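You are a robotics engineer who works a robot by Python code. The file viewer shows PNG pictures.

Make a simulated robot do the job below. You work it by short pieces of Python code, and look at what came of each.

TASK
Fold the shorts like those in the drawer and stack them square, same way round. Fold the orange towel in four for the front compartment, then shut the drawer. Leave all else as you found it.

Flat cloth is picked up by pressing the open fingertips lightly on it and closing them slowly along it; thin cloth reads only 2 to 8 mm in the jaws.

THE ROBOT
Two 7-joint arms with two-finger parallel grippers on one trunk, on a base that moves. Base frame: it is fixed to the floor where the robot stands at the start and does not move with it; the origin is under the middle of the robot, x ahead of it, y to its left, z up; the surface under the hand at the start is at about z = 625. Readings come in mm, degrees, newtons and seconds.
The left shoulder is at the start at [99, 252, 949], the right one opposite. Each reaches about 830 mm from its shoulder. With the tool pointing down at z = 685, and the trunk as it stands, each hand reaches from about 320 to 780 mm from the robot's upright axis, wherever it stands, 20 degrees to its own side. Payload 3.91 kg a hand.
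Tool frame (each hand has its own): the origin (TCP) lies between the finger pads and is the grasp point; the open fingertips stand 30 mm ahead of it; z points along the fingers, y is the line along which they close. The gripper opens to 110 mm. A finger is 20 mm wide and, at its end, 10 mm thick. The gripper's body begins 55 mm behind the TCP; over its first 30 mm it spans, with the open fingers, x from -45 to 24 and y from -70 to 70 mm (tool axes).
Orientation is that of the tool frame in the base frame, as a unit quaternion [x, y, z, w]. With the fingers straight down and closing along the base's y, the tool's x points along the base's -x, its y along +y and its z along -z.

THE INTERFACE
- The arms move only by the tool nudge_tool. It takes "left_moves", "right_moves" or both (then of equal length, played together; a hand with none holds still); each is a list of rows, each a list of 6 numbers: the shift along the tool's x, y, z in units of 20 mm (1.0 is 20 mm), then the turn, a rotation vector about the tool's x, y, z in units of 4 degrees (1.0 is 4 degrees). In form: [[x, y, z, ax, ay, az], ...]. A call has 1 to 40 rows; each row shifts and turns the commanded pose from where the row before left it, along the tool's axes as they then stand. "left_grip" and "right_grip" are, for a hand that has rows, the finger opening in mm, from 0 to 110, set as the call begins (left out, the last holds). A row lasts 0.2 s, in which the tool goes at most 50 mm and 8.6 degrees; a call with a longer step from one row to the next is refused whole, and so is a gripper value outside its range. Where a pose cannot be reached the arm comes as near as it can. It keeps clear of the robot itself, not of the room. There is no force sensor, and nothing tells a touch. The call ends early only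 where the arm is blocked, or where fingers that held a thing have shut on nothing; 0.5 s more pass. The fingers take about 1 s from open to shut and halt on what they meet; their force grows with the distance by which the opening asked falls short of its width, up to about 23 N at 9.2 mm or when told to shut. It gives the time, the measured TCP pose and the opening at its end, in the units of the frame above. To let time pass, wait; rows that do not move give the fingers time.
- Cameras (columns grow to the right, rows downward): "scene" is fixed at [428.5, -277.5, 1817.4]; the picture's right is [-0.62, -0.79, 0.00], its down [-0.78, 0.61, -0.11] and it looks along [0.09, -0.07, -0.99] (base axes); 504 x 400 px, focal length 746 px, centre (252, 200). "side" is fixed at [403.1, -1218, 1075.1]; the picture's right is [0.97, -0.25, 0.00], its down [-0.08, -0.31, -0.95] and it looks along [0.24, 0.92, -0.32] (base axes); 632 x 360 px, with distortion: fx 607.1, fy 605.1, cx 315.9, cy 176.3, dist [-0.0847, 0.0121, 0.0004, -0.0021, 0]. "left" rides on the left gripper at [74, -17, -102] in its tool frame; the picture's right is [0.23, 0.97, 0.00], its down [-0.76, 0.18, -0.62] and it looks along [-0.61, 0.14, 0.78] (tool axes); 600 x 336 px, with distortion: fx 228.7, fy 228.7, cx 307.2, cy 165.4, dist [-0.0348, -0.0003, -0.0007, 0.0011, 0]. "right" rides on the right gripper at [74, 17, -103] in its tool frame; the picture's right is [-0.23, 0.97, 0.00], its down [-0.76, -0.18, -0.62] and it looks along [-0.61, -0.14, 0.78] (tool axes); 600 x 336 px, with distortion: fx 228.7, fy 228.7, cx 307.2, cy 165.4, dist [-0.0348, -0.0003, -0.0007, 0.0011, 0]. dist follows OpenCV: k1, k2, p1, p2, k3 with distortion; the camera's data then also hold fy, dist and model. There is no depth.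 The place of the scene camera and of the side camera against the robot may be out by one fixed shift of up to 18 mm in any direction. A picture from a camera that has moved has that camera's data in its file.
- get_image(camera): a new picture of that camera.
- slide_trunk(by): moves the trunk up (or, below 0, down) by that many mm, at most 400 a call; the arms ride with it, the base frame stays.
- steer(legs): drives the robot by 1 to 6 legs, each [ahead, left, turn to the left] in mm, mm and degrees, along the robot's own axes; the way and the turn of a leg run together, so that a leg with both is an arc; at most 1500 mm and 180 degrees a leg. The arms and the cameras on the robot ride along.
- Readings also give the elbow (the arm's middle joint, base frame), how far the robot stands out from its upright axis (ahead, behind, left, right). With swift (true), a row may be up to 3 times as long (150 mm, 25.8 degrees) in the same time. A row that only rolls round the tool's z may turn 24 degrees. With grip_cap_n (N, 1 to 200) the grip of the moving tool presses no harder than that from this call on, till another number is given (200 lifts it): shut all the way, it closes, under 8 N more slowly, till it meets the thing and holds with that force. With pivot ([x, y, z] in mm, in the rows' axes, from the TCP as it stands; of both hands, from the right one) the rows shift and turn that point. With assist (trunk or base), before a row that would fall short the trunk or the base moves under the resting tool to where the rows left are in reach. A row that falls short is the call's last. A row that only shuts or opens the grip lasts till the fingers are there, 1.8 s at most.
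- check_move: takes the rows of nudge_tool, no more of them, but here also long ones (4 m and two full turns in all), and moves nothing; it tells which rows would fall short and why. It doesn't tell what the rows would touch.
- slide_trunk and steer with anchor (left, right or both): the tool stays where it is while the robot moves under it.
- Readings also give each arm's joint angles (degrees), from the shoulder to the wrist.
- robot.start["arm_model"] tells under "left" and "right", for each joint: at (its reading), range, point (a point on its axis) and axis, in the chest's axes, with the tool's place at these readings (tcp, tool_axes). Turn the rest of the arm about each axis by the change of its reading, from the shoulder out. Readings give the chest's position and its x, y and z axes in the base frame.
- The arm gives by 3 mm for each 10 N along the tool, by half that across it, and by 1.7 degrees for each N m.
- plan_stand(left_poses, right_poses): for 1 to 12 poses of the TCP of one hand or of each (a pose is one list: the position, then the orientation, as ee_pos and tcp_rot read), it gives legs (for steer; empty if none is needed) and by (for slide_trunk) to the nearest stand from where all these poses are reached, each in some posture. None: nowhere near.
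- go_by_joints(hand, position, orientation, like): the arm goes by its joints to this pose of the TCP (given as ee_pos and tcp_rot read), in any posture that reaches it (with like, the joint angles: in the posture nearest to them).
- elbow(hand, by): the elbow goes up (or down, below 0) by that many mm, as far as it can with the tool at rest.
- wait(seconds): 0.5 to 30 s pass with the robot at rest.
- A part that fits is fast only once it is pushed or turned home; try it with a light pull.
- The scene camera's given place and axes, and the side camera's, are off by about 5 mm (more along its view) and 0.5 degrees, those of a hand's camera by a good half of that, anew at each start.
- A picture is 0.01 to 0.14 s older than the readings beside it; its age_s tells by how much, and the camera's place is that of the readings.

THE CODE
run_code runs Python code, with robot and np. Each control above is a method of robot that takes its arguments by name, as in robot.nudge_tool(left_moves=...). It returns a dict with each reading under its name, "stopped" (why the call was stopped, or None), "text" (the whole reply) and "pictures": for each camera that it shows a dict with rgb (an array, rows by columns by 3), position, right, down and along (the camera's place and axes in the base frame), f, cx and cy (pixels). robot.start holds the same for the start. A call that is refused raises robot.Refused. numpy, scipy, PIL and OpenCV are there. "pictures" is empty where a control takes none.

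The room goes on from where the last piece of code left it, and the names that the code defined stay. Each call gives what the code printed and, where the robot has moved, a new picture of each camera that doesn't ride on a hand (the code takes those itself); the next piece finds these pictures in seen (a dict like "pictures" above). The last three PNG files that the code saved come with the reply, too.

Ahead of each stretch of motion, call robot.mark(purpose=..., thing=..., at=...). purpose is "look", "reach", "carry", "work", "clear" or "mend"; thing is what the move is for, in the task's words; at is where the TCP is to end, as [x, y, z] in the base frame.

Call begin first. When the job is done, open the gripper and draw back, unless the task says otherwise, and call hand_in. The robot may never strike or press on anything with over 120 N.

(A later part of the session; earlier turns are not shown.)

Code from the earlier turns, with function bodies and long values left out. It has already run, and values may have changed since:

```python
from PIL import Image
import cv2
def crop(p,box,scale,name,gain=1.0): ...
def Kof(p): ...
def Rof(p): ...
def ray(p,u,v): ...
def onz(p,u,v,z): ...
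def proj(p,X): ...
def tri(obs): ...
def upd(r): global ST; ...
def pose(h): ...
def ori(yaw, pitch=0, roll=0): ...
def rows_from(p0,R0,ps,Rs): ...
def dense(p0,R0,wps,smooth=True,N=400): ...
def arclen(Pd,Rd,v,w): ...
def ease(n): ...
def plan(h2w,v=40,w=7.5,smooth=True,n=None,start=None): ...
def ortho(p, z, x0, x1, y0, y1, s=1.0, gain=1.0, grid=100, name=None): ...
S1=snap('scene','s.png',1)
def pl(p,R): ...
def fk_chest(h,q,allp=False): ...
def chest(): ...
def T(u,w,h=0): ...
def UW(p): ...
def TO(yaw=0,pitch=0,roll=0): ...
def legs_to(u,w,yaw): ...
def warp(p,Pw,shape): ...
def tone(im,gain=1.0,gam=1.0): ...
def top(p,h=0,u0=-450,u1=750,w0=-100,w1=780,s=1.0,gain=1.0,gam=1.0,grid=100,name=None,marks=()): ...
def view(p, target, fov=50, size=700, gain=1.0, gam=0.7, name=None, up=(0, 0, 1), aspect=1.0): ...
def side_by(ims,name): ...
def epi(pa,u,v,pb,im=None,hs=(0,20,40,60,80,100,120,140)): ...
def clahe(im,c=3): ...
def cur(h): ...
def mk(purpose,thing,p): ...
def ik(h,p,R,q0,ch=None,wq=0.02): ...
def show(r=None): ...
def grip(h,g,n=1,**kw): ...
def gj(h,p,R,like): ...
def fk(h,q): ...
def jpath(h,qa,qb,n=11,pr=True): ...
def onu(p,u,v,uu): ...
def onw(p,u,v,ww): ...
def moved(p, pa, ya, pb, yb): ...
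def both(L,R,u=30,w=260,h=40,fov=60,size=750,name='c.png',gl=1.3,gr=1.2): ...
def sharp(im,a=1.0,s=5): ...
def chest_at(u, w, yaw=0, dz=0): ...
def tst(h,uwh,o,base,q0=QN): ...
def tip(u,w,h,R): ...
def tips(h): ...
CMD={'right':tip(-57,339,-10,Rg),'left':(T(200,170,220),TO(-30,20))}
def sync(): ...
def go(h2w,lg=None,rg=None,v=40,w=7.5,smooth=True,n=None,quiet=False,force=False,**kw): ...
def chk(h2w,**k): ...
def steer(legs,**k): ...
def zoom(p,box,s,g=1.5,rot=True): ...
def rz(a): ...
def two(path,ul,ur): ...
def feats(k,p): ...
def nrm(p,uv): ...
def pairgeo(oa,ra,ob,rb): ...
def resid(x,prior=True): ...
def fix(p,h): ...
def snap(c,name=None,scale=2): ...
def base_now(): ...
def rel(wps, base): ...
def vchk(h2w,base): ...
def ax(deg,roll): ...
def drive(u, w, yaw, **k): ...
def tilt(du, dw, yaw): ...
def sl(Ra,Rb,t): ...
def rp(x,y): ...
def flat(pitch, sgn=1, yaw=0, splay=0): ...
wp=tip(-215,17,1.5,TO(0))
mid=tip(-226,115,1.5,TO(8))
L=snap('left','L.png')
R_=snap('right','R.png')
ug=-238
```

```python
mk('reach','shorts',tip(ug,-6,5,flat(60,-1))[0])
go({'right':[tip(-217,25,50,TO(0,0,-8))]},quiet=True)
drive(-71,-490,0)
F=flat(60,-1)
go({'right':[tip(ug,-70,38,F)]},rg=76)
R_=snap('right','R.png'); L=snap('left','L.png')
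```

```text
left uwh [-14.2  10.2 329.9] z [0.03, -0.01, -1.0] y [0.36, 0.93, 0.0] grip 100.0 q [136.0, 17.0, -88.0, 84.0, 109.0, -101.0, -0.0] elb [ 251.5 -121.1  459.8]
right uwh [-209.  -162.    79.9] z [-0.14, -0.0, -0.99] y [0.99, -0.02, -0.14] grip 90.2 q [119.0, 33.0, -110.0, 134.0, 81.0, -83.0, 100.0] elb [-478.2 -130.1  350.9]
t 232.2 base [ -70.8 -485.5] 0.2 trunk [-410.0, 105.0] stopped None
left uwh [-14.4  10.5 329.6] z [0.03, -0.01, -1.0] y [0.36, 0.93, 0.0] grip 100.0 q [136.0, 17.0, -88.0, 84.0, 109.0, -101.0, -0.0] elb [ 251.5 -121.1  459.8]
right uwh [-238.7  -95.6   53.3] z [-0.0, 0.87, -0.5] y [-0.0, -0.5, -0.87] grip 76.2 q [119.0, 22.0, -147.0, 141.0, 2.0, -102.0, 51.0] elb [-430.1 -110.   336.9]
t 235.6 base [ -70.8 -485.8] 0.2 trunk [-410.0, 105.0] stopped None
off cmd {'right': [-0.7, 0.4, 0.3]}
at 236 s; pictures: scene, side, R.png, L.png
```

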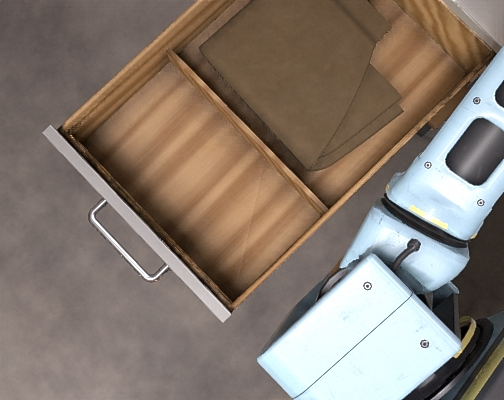

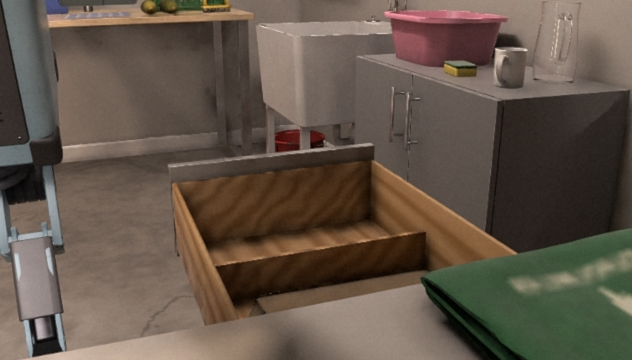

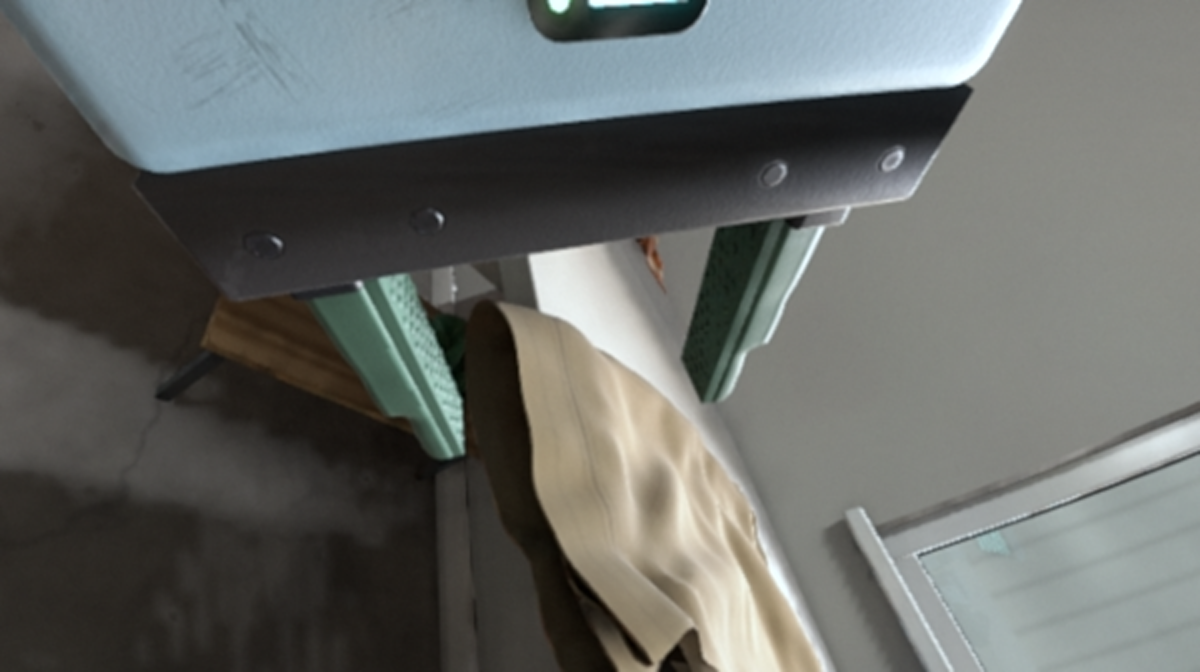

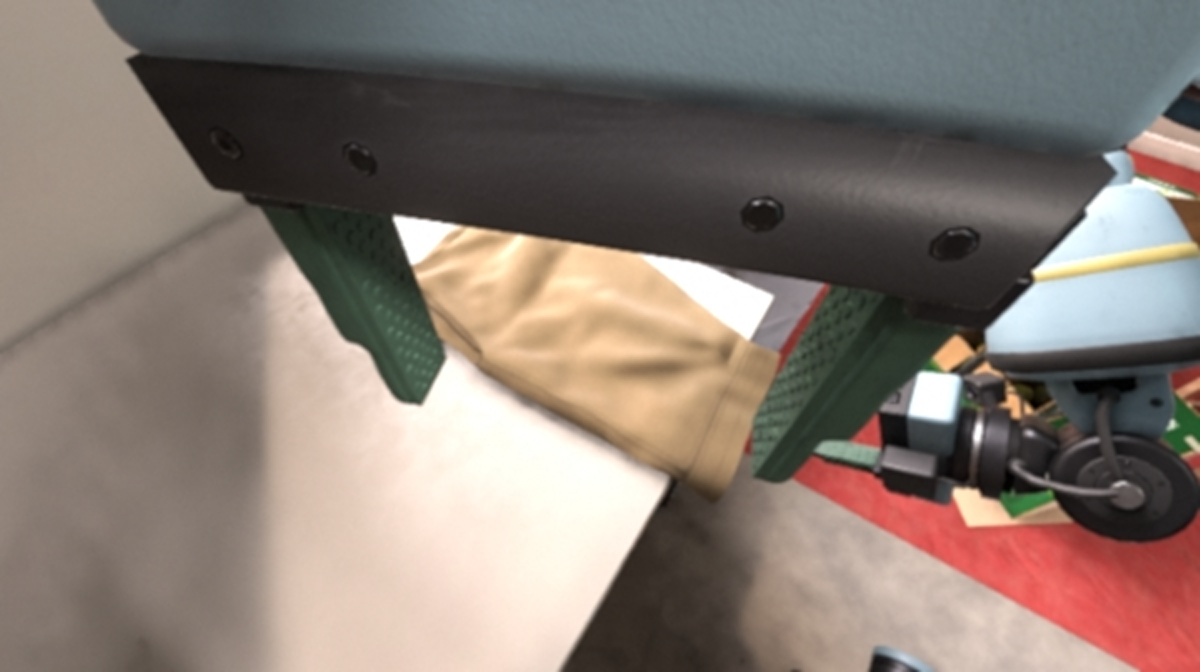

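```python
V=view(R_,T(-238,-20,0),fov=70,size=800,name=None,aspect=1.3)
im=V['rgb'].copy()
for hh in (-30,-15,0,15,30):
    for uu in (-138,-188,-238,-288):
        x,y=proj(V,T(uu,-42,hh)); cv2.circle(im,(int(x),int(y)),3,(255,0,0) if hh==0 else (0,255,255),-1)
for uu in range(-300,-100,20):
    x,y=proj(V,T(uu,0,0)); cv2.circle(im,(int(x),int(y)),2,(255,0,255),-1)
Image.fromarray(im).save('v.png')
top(L,h=5,u0=-450,u1=100,w0=-150,w1=600,s=1.2,name='t.png')
```

```text
Traceback (most recent call last):
  File "code89", line 5, in <module>
    x,y=proj(V,T(uu,-42,hh)); cv2.circle(im,(int(x),int(y)),3,(255,0,0) if hh==0 else (0,255,255),-1)
    ^^^
ValueError: not enough values to unpack (expected 2, got 1)
at 236 s; pictures: none, as the robot has not moved
```

```python
def pj(V,p): 
    x,y=np.ravel(proj(V,p))[:2]; return (int(round(x)),int(round(y)))
im=V['rgb'].copy()
for hh in (-30,-15,0,15,30):
    for uu in (-138,-188,-238,-288):
        cv2.circle(im,pj(V,T(uu,-42,hh)),3,(255,0,0) if hh==0 else (0,255,255),-1)
for uu in range(-300,-100,20):
    cv2.circle(im,pj(V,T(uu,0,0)),2,(255,0,255),-1)
Image.fromarray(im).save('v.png')
top(L,h=5,u0=-450,u1=100,w0=-150,w1=600,s=1.2,name='t.png')
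```

```text
at 236 s; pictures: v.png, t.png
```

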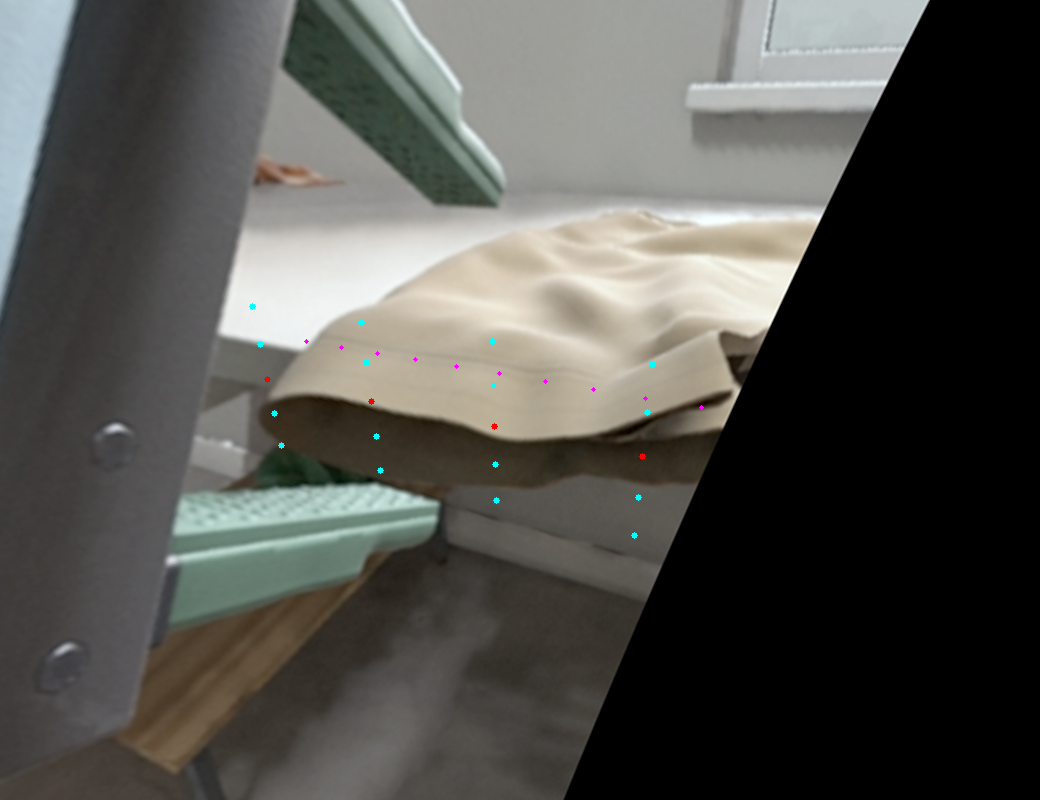

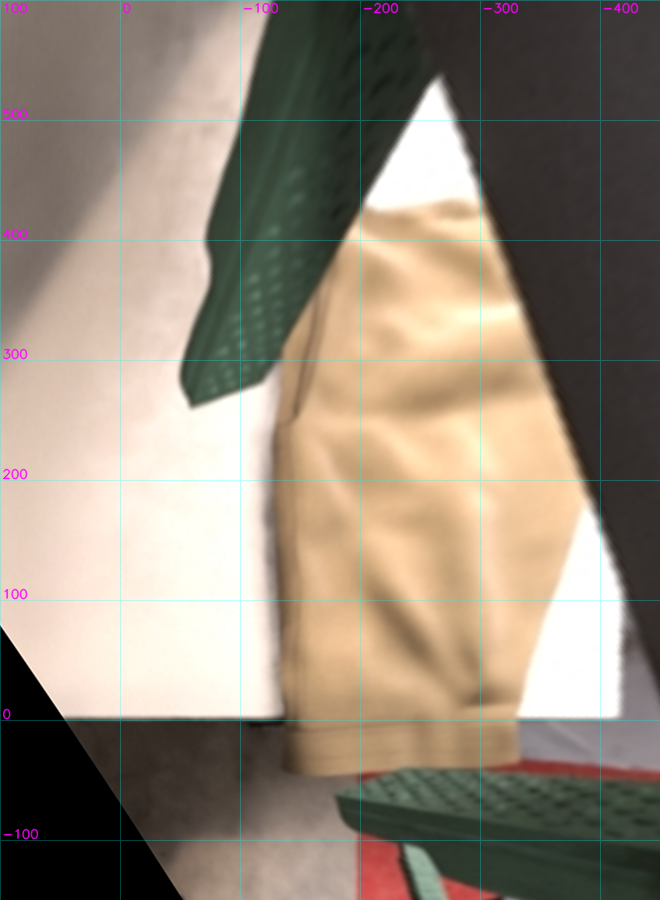

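```python
go({'right':[tip(ug,-42,10,F),tip(ug,-6,3,F)]},rg=104,v=18)
R_=snap('right')
V=view(R_,T(-238,-20,0),fov=70,size=700,name='v.png',aspect=1.3)
```

```text
left uwh [-14.2  10.5 329.7] z [0.03, -0.01, -1.0] y [0.36, 0.93, 0.0] grip 100.0 q [136.0, 17.0, -88.0, 84.0, 109.0, -101.0, -0.0] elb [ 251.5 -121.1  459.8]
right uwh [-238.   -31.4   17.7] z [0.0, 0.87, -0.5] y [0.0, -0.5, -0.87] grip 104.2 q [108.0, 34.0, -133.0, 128.0, -4.0, -88.0, 34.0] elb [-490.2 -143.3  283.9]
t 237.2 base [ -70.8 -485.8] 0.2 trunk [-410.0, 105.0] stopped None
off cmd {'right': [-0.0, 0.6, -0.3]}
at 237 s; pictures: scene, side, v.png
```

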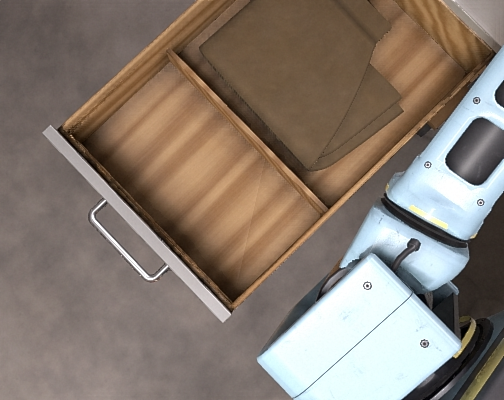

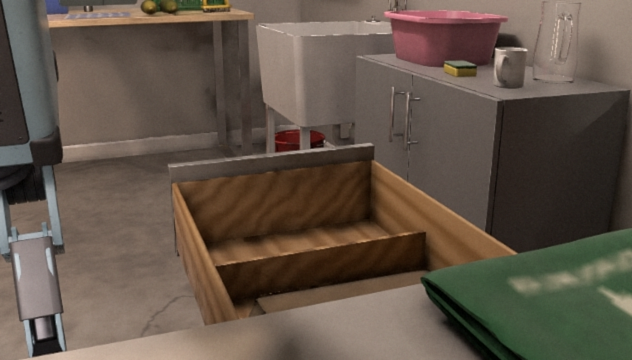

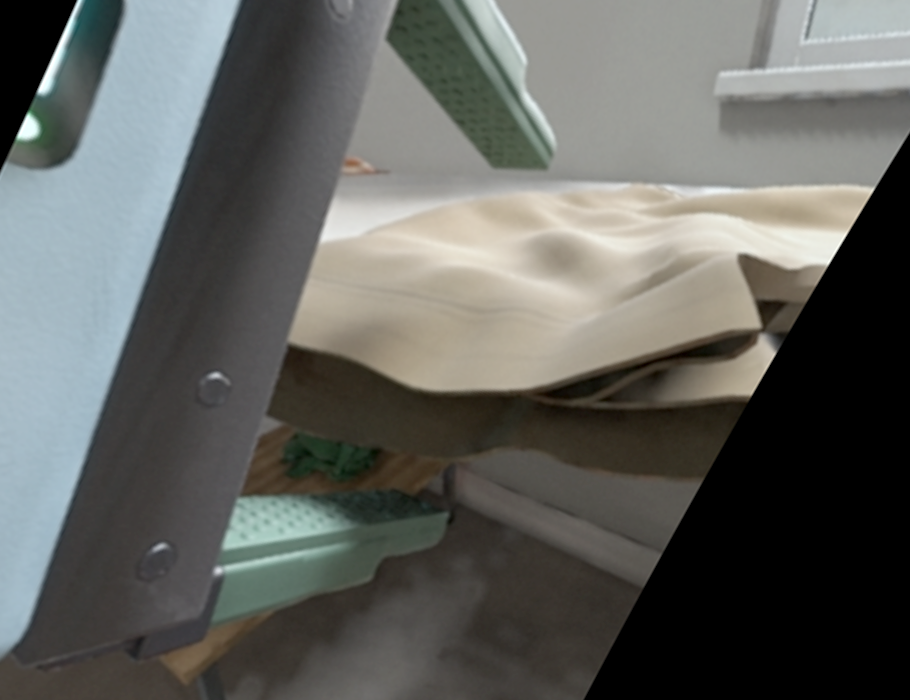

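```python
go({'right':[tip(ug,-1,8,F)]},rg=0,n=6)
R_=snap('right')
V=view(R_,T(-238,-20,0),fov=70,size=700,name='v.png',aspect=1.3)
```

```text
left uwh [-14.1  10.4 329.7] z [0.03, -0.01, -1.0] y [0.36, 0.93, 0.0] grip 100.0 q [136.0, 17.0, -88.0, 84.0, 109.0, -101.0, -0.0] elb [ 251.5 -121.1  459.8]
right uwh [-237.9  -27.1   22.9] z [0.0, 0.87, -0.5] y [0.0, -0.5, -0.87] grip 5.8 q [103.0, 38.0, -126.0, 128.0, -6.0, -87.0, 28.0] elb [-506.5 -159.1  267. ]
t 239.5 base [ -70.8 -485.8] 0.2 trunk [-410.0, 105.0] stopped None
off cmd {'right': [0.1, -0.1, -0.1]}
at 240 s; pictures: scene, side, v.png
```

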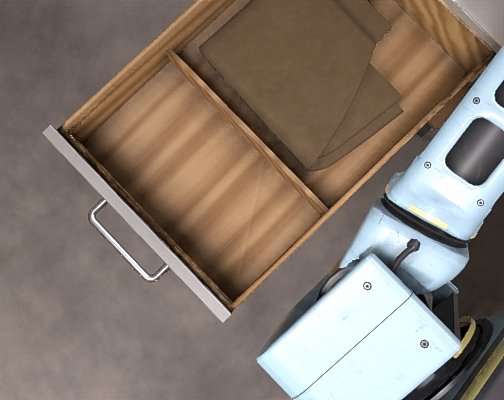

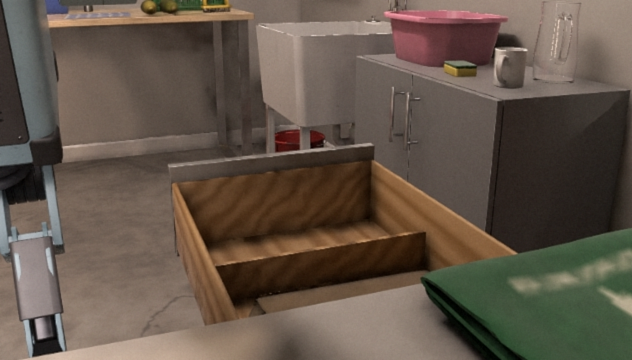

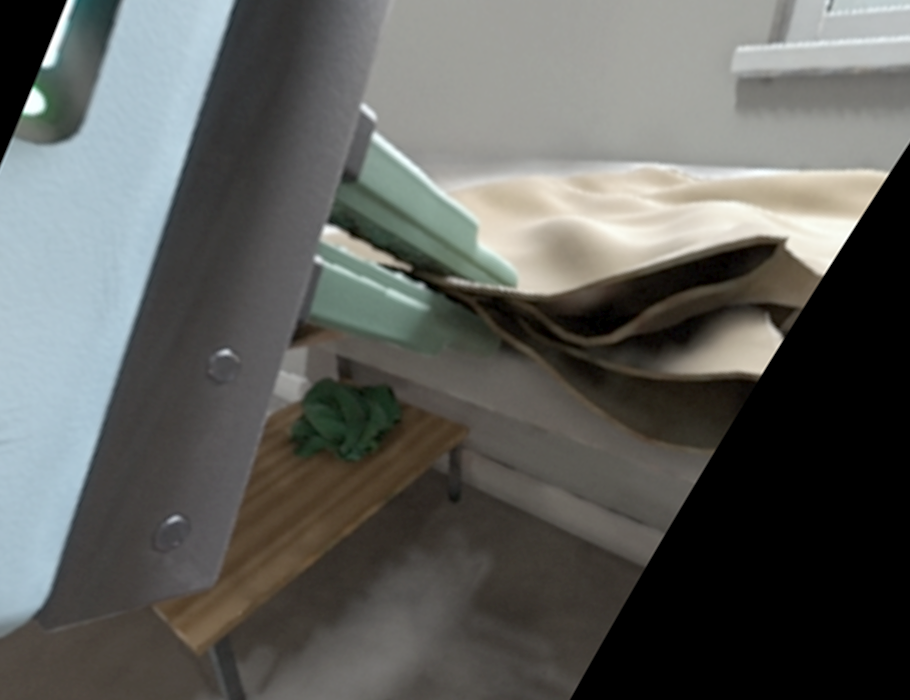

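```python
w1=tip(-244,-85,245,flat(12,-1))
mk('work','shorts',w1[0])
wps={'right':[tip(-240,-35,80,flat(48,-1)),tip(-242,-70,170,flat(28,-1)),w1]}
chk(wps,v=30)
go(wps,v=30)
L=snap('left','L.png'); R_=snap('right','R.png')
top(L,h=5,u0=-450,u1=100,w0=-150,w1=450,s=1.4,name='t.png')
```

```text
11 rows: right hand would fall short: row 6 (row 6: joint 4 at its end (1 is at the shoulder); short by 19.0 mm and 3.0 degrees; another posture of the arm reaches the last pose; with assist the robot looks for a place from which the rows are in reach)
Traceback (most recent call last):
  File "code93", line 5, in <module>
    go(wps,v=30)
    ~~^^^^^^^^^^
  File "code35", line 10, in go
    if 'every row is in reach' not in c['text'] or 'short' in c['text']: raise RuntimeError(c['text'])
                                                                         ^^^^^^^^^^^^^^^^^^^^^^^^^^^^^
RuntimeError: right hand would fall short: row 6 (row 6: joint 4 at its end (1 is at the shoulder); short by 19.0 mm and 3.0 degrees; another posture of the arm reaches the last pose; with assist the robot looks for a place from which the rows are in reach)
at 240 s; pictures: scene, side
```

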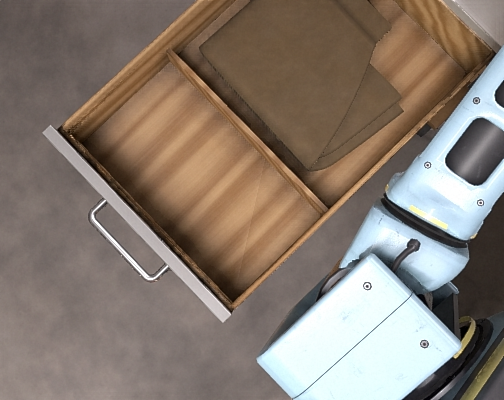

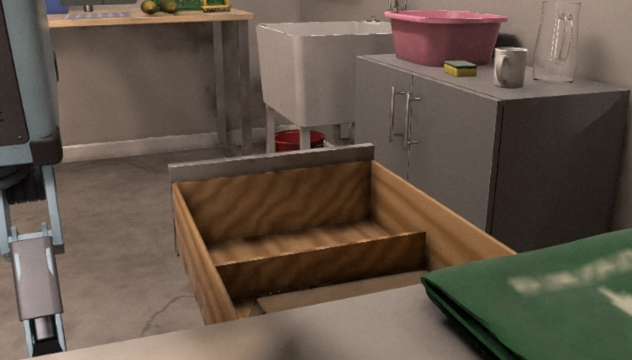

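```python
wps={'right':[tip(-240,-20,80,flat(40,-1)),tip(-242,-52,170,flat(21,-1)),w1]}
chk(wps,v=30)
go(wps,v=30)
L=snap('left','L.png'); R_=snap('right','R.png')
top(L,h=5,u0=-450,u1=100,w0=-150,w1=450,s=1.4,name='t.png')
```

```text
11 rows: every row is in reach
left uwh [-14.3  10.6 329.6] z [0.03, -0.01, -1.0] y [0.36, 0.93, 0.0] grip 100.0 q [136.0, 17.0, -88.0, 84.0, 109.0, -101.0, -0.0] elb [ 251.5 -121.1  459.8]
right uwh [-244.6  -90.   274. ] z [0.0, 0.21, -0.98] y [0.0, -0.98, -0.21] grip 5.5 q [142.0, 47.0, -96.0, 130.0, 101.0, -87.0, -8.0] elb [-545.5 -202.3  452.2]
t 242.6 base [ -70.8 -485.8] 0.2 trunk [-410.0, 105.0] stopped None
off cmd {'right': [-0.6, 1.3, -0.3]}
at 243 s; pictures: scene, side, L.png, R.png, t.png
```

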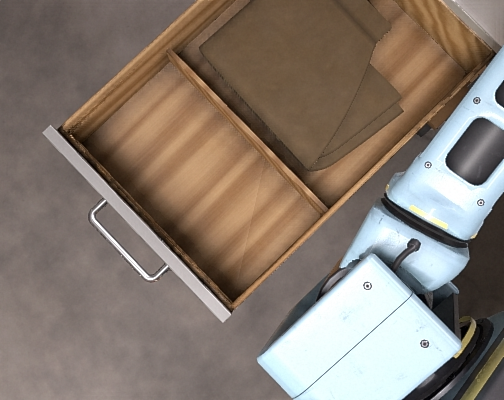

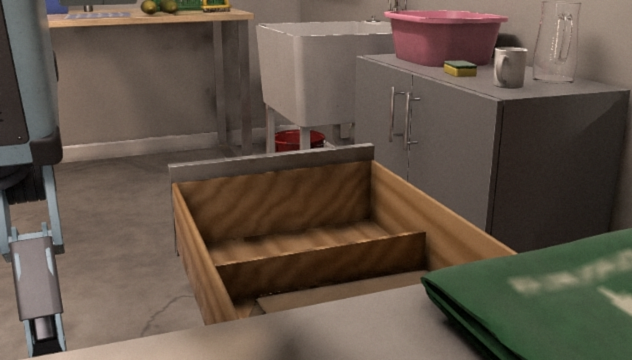

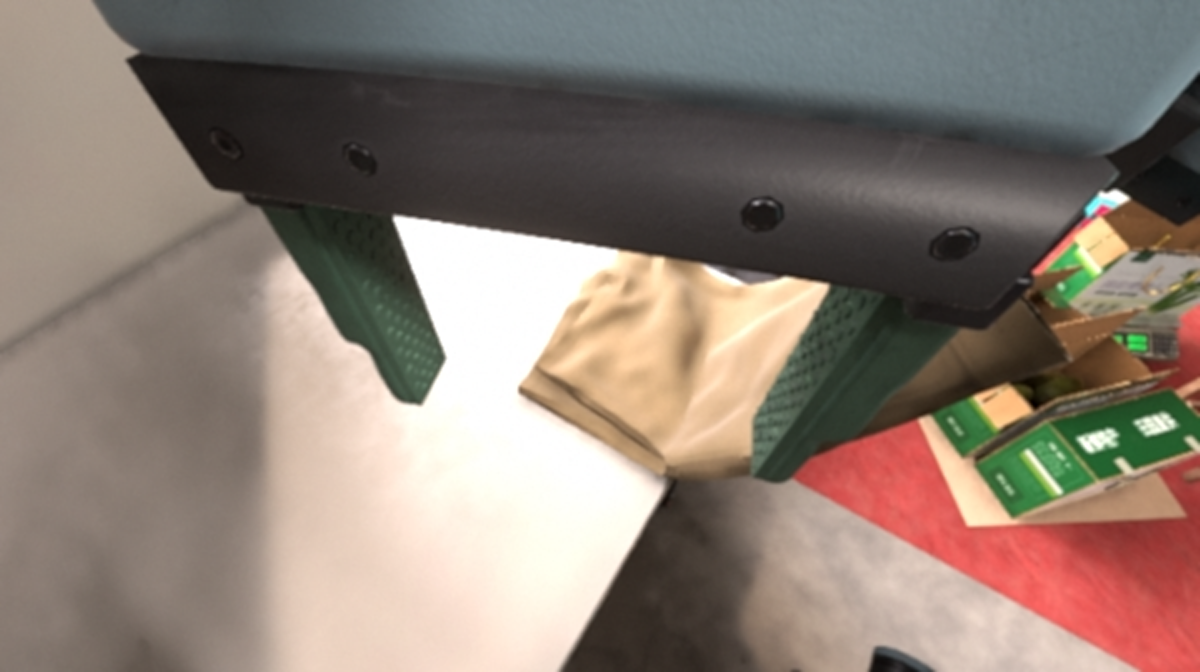

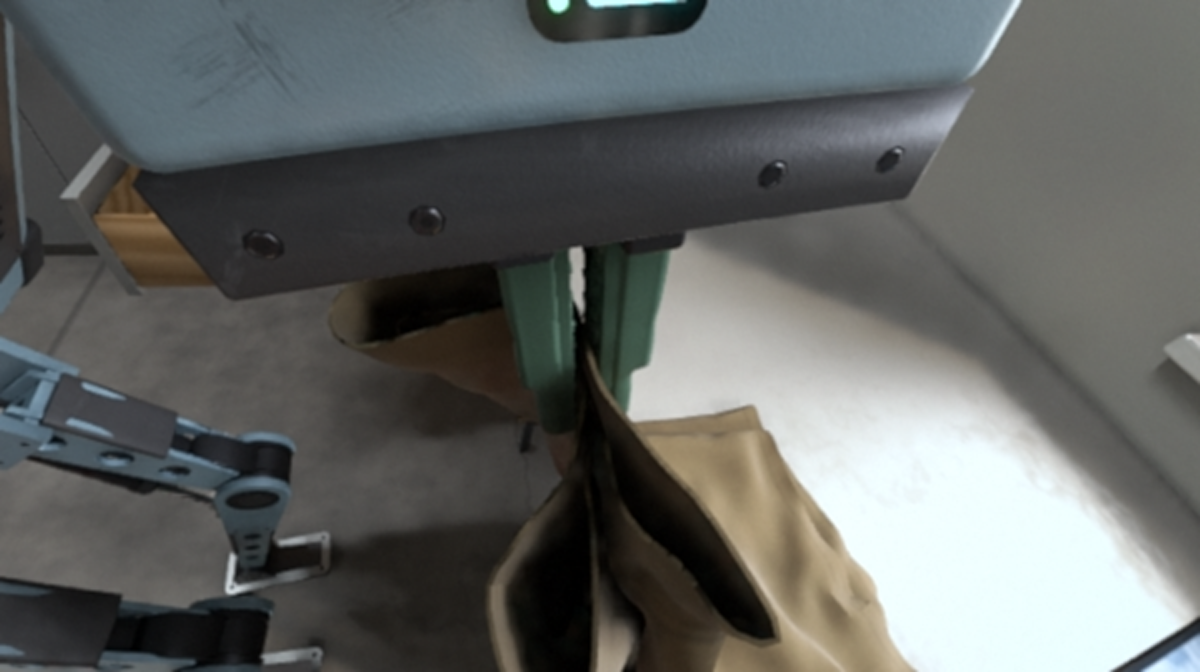

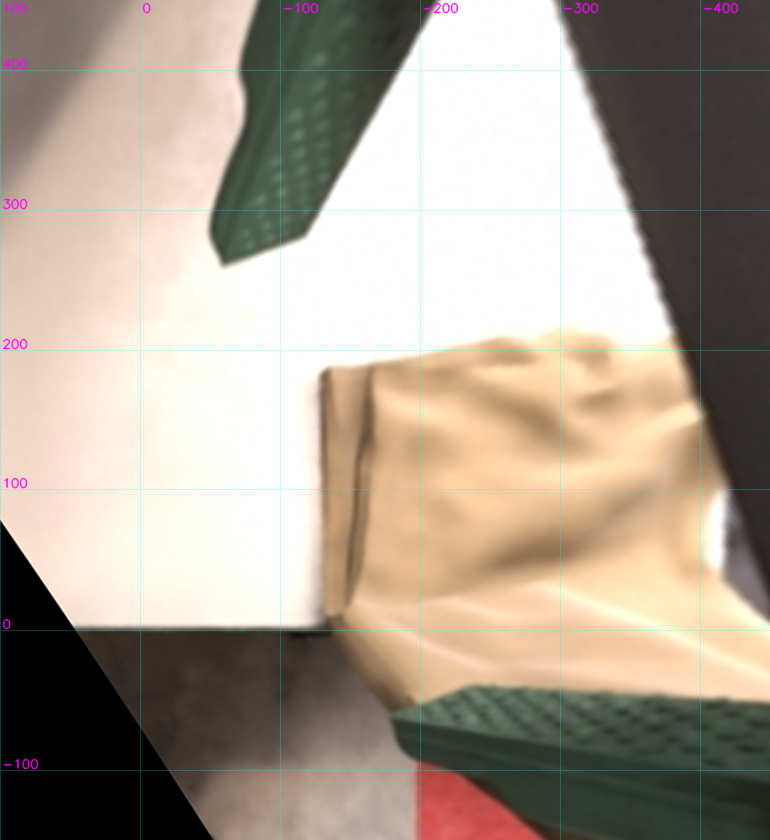

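```python
for base in [(-71,-330,0),(-71,-300,0)]:
    wps=[tip(-244,155,150,flat(-15,-1)),tip(-244,205,60,flat(-35,-1)),tip(-244,218,22,flat(-45,-1)),tip(-244,255,62,flat(-45,-1))]
    vchk({'right':wps},base)
```

```text
(-71, -330, 0) 10 right hand would fall short: row 8, 9, 10 (row 8: joint 6 at its end (1 is at the shoulder); short by 23.0 mm and 5.0 degrees; no clear posture reaches the last pose from here; it does with the base 100.0 mm ahead and 0.0 to the left and the trunk moved by -150.0; with assist the robot looks for a place from which the rows are in reach)
(-71, -300, 0) 10 right hand would fall short: row 9, 10 (row 9: joint 6 at its end (1 is at the shoulder); short by 34.0 mm and 0.0 degrees; no clear posture reaches the last pose from here; it does with the base 100.0 mm ahead and 0.0 to the left; it does with the tool turned by [-30.0, -3.0, 0.0] degrees about the base axes; with assist the robot looks for a place from which the rows are in reach)
at 243 s; pictures: scene, side
```

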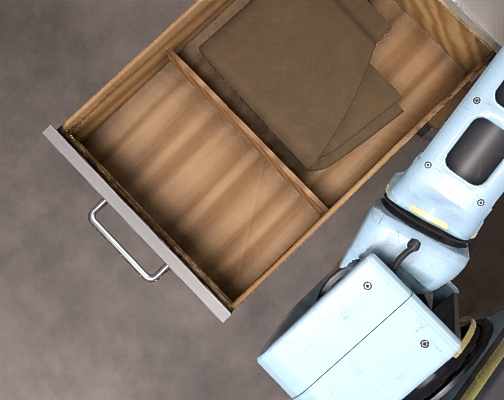

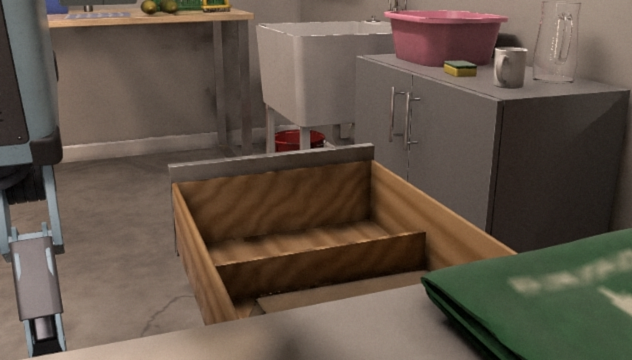

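```python
for base in [(-71,-320,0),(-71,-300,0)]:
  for pe in (-38,-32):
    wps=[tip(-244,155,150,flat(-12,-1)),tip(-244,205,60,flat(-28,-1)),tip(-244,218,20,flat(pe,-1)),tip(-244,245,62,flat(pe+8,-1))]
    vchk({'right':wps},base)
```

```text
(-71, -320, 0) 9 every row is in reach
(-71, -320, 0) 9 every row is in reach
(-71, -300, 0) 9 every row is in reach
(-71, -300, 0) 9 every row is in reach
at 243 s; pictures: scene, side
```

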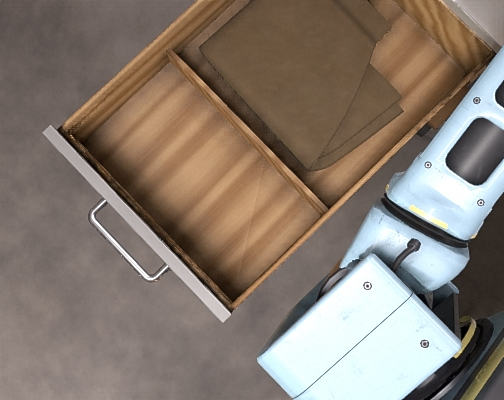

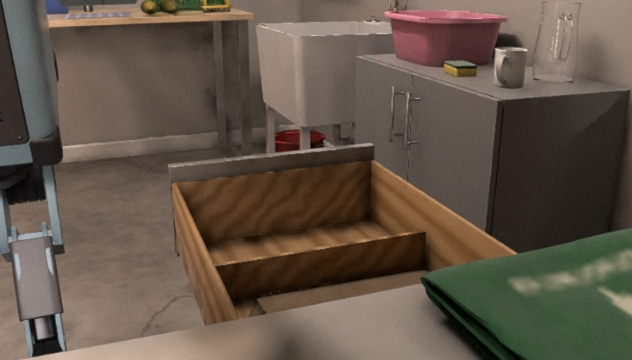

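```python
mk('work','shorts',tip(-244,218,20,flat(-38,-1))[0])
drive(-71,-322,0)
print(tips('right'))
L=snap('left','L.png'); R_=snap('right','R.png')
top(L,h=5,u0=-450,u1=100,w0=-150,w1=450,s=1.4,name='t.png')
```

```text
left uwh [-16.5 173.1 329.4] z [0.03, -0.01, -1.0] y [0.35, 0.94, 0.0] grip 100.0 q [136.0, 17.0, -88.0, 84.0, 109.0, -101.0, -0.0] elb [250.   41.6 460. ]
right uwh [-246.2   72.9  272.7] z [0.0, 0.2, -0.98] y [0.0, -0.98, -0.2] grip 5.5 q [142.0, 47.0, -96.0, 129.0, 101.0, -88.0, -8.0] elb [-545.6  -41.5  452. ]
t 244.6 base [ -71.6 -327.5] -0.1 trunk [-410.0, 105.0] stopped None
[-246.2   79.   243.3]
at 245 s; pictures: scene, side, L.png, R.png, t.png
```

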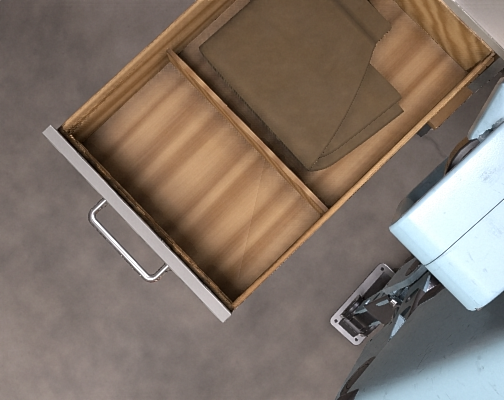

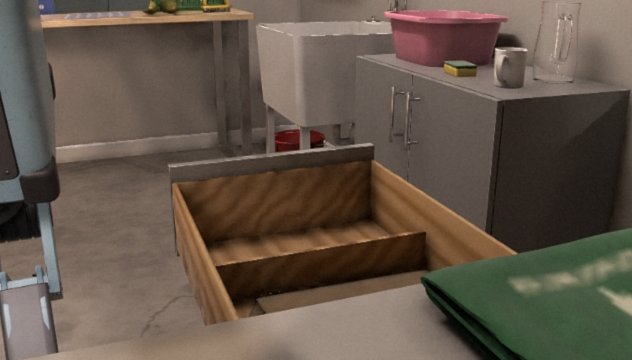

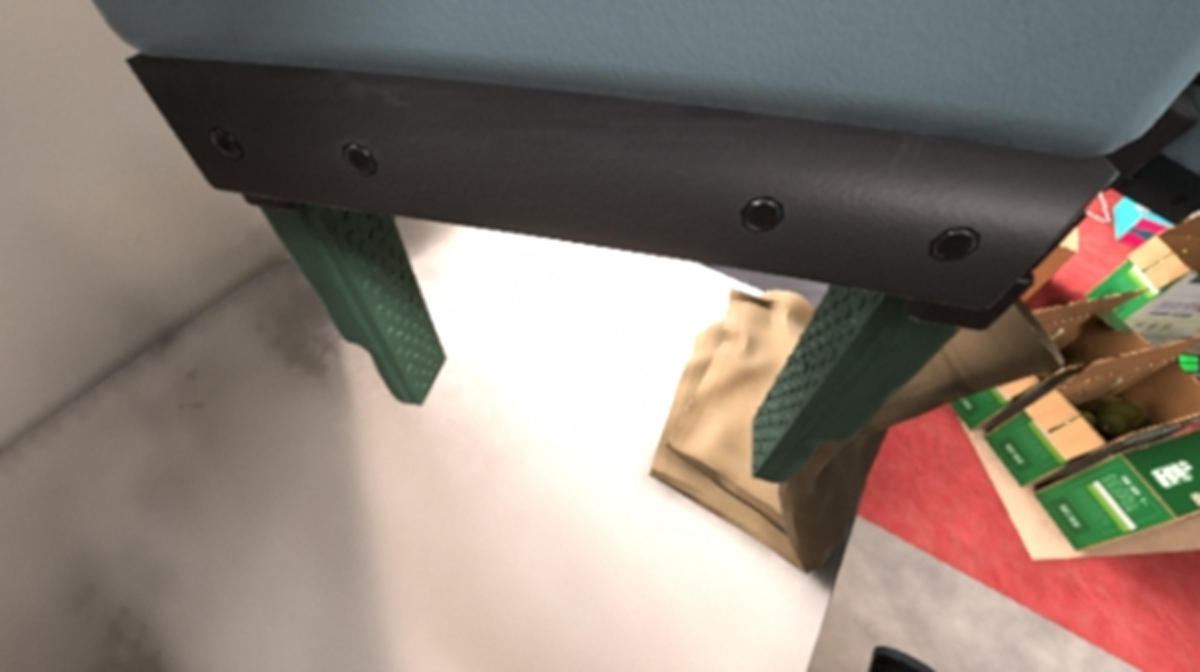

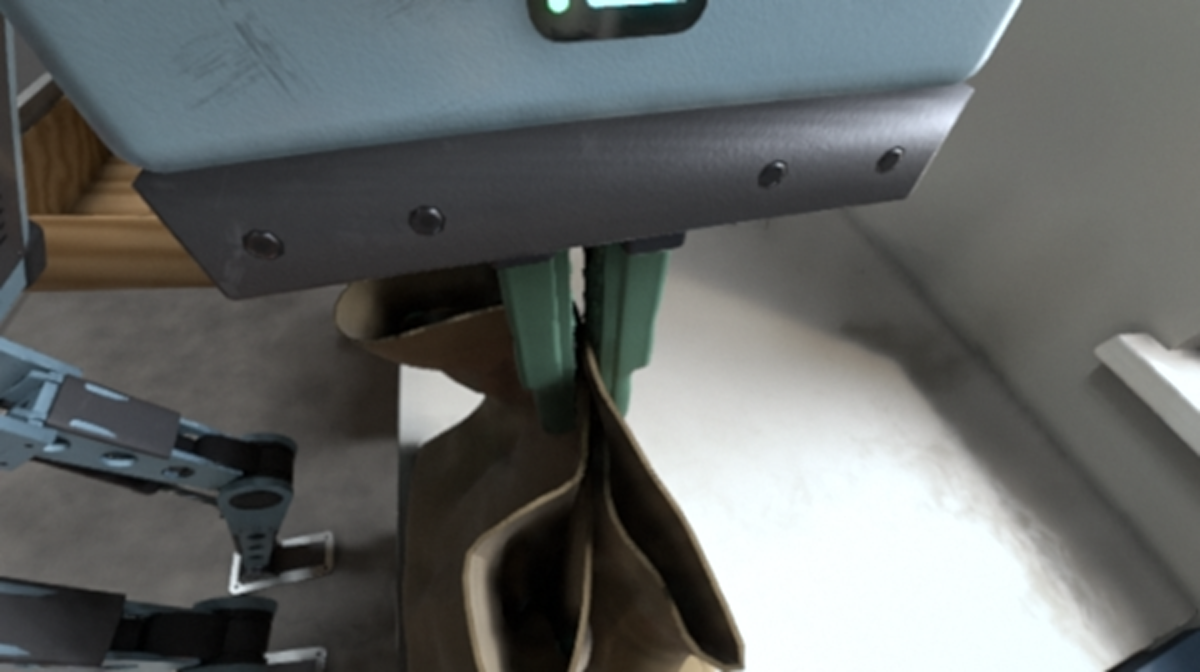

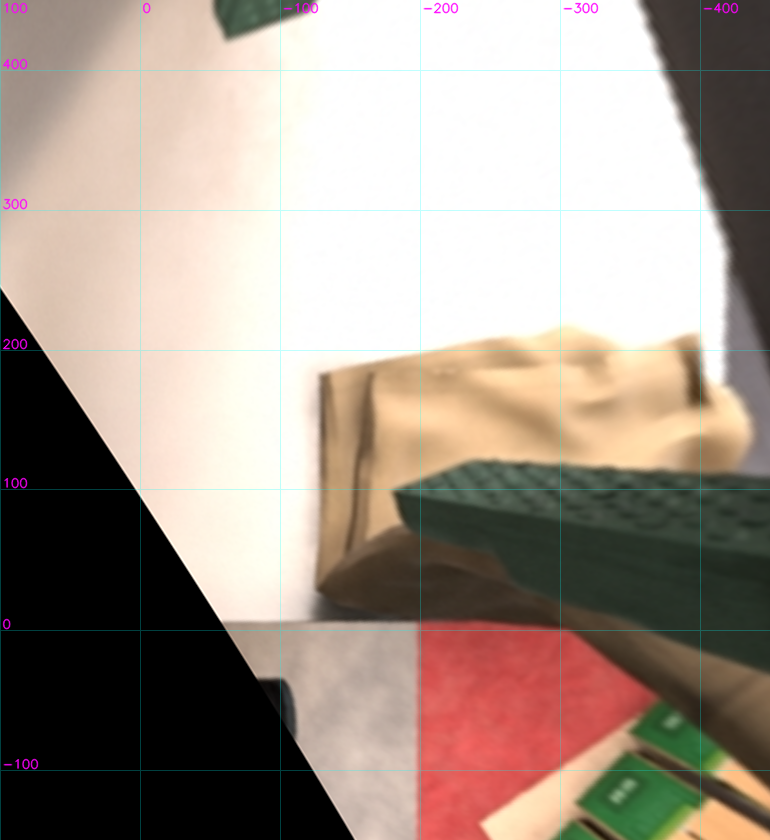

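```python
wps={'right':[tip(-245,158,150,flat(-12,-1)),tip(-245,206,62,flat(-28,-1)),tip(-245,219,20,flat(-38,-1))]}
go(wps,v=28)
L=snap('left','L.png'); R_=snap('right','R.png')
top(L,h=10,u0=-450,u1=100,w0=-150,w1=450,s=1.4,name='t.png')
```

```text
left uwh [-16.4 172.8 329.7] z [0.03, -0.01, -1.0] y [0.35, 0.94, 0.0] grip 100.0 q [136.0, 17.0, -88.0, 84.0, 109.0, -101.0, -0.0] elb [250.   42.4 460.2]
right uwh [-244.   236.1   44.9] z [-0.0, -0.62, -0.79] y [0.0, -0.79, 0.62] grip 5.5 q [105.0, 3.0, -105.0, 21.0, 112.0, -111.0, -71.0] elb [-307.8   62.2  273. ]
t 249.1 base [ -71.5 -327.2] -0.1 trunk [-410.0, 105.0] stopped None
off cmd {'right': [1.0, -1.4, 1.3]}
at 249 s; pictures: scene, side, L.png, R.png, t.png
```

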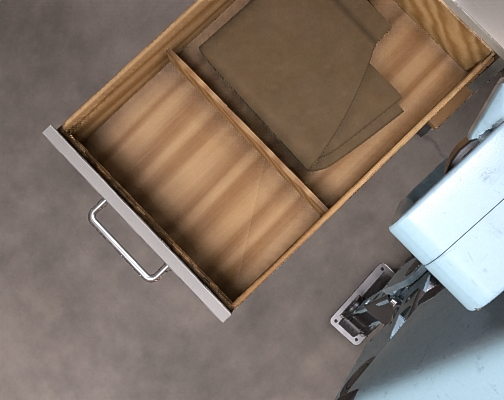

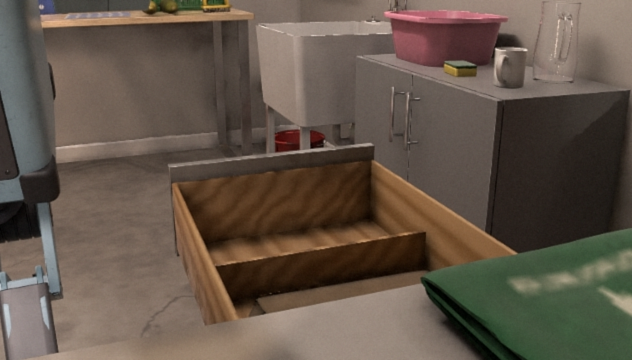

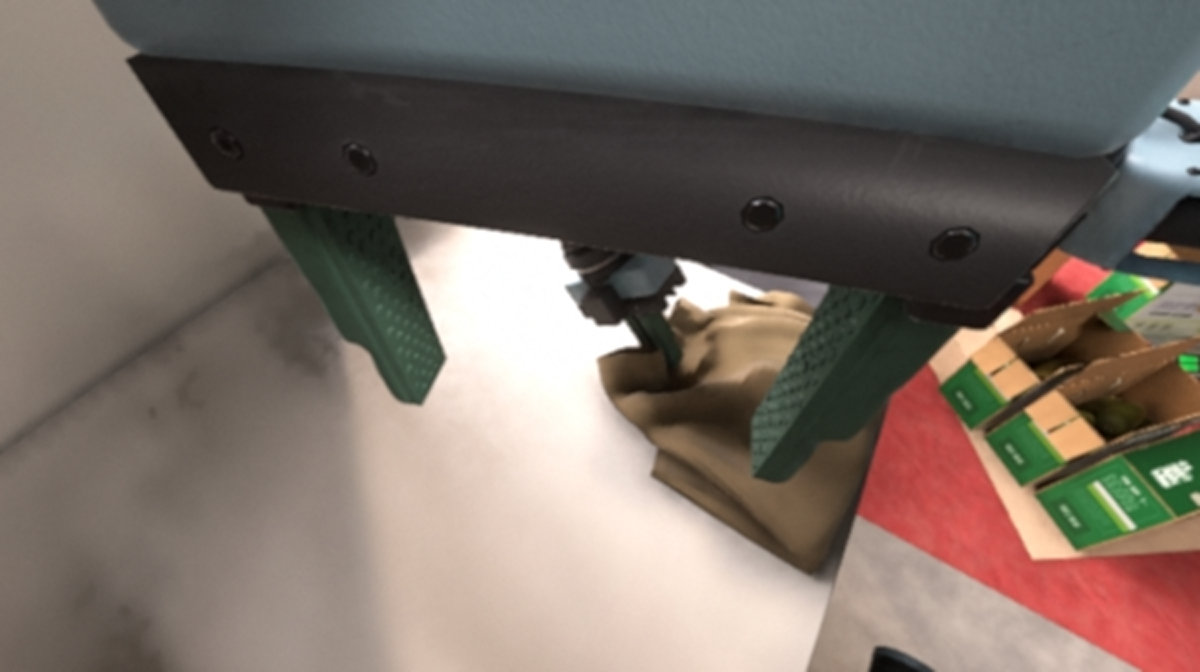

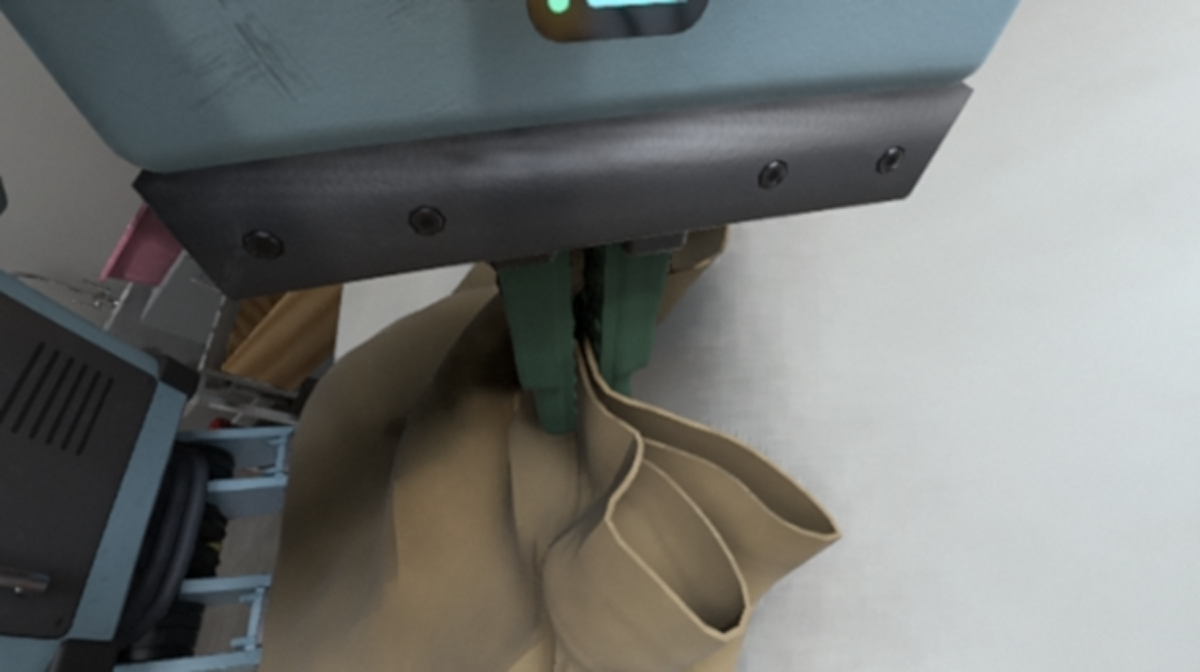

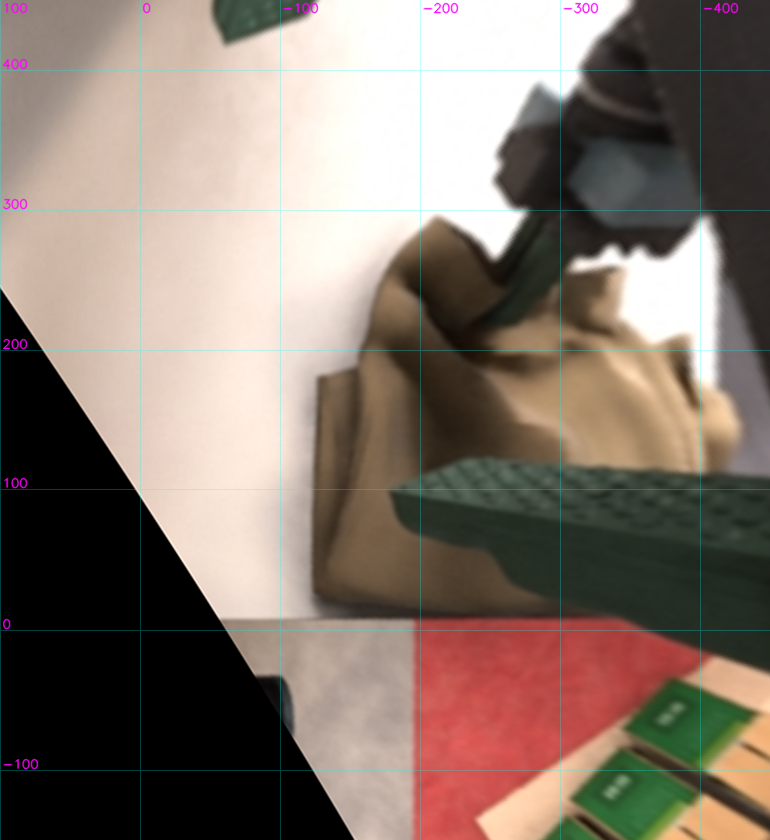

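```python
V=view(L,T(-250,130,20),fov=45,size=800,name='v.png',aspect=1.3,gam=.6)
V2=view(R_,T(-250,120,20),fov=100,size=800,name='v2.png',aspect=1.3,gam=.6)
```

```text
at 249 s; pictures: v.png, v2.png
```

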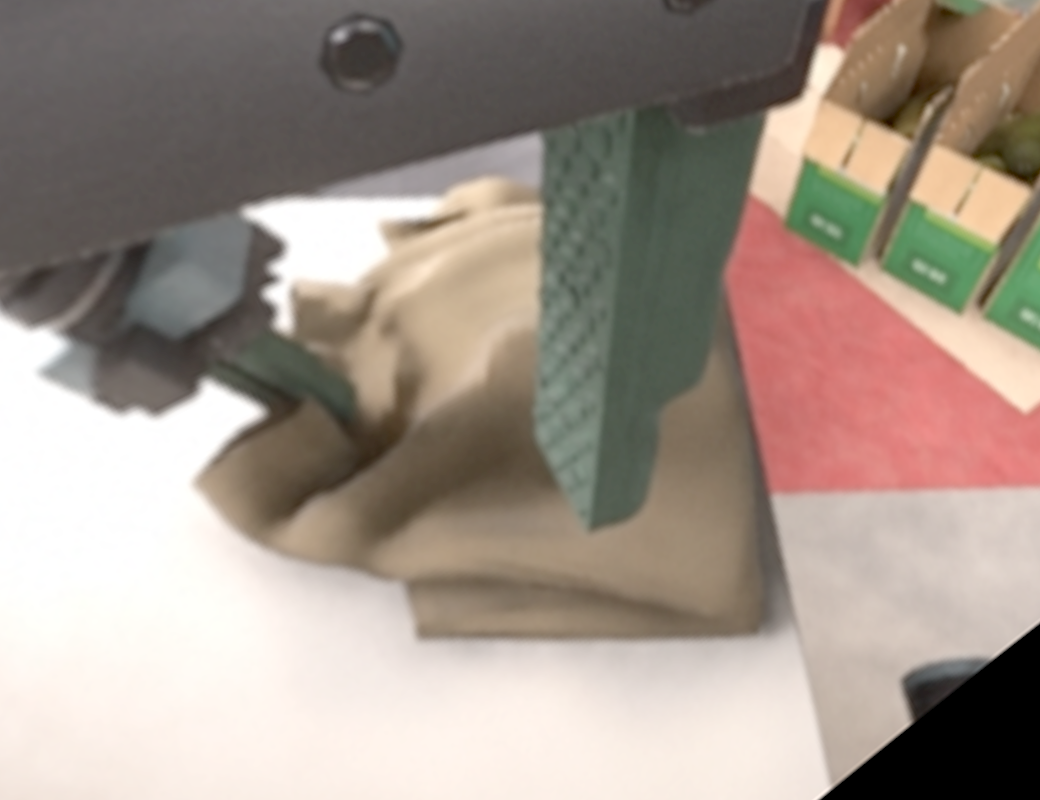

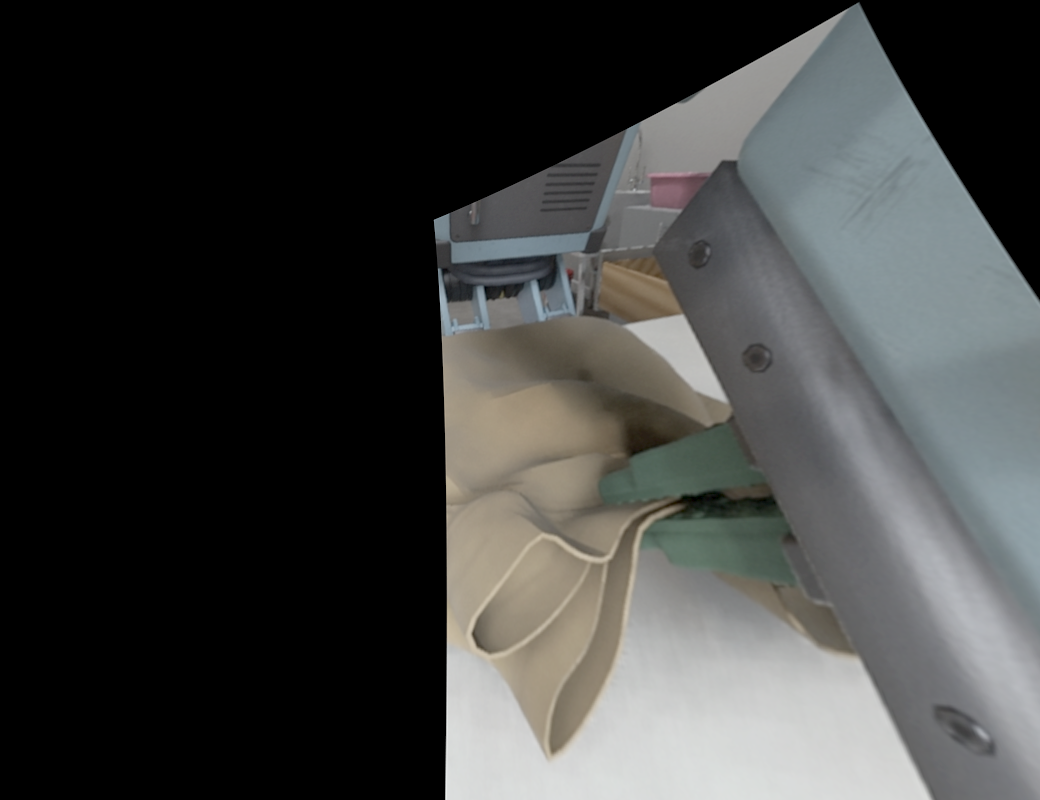

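```python
top(S1,h=-170,u0=250,u1=700,w0=-400,w1=0,s=2.2,grid=50,gam=.6,name='t.png')
```

```text
at 249 s; pictures: t.png
```

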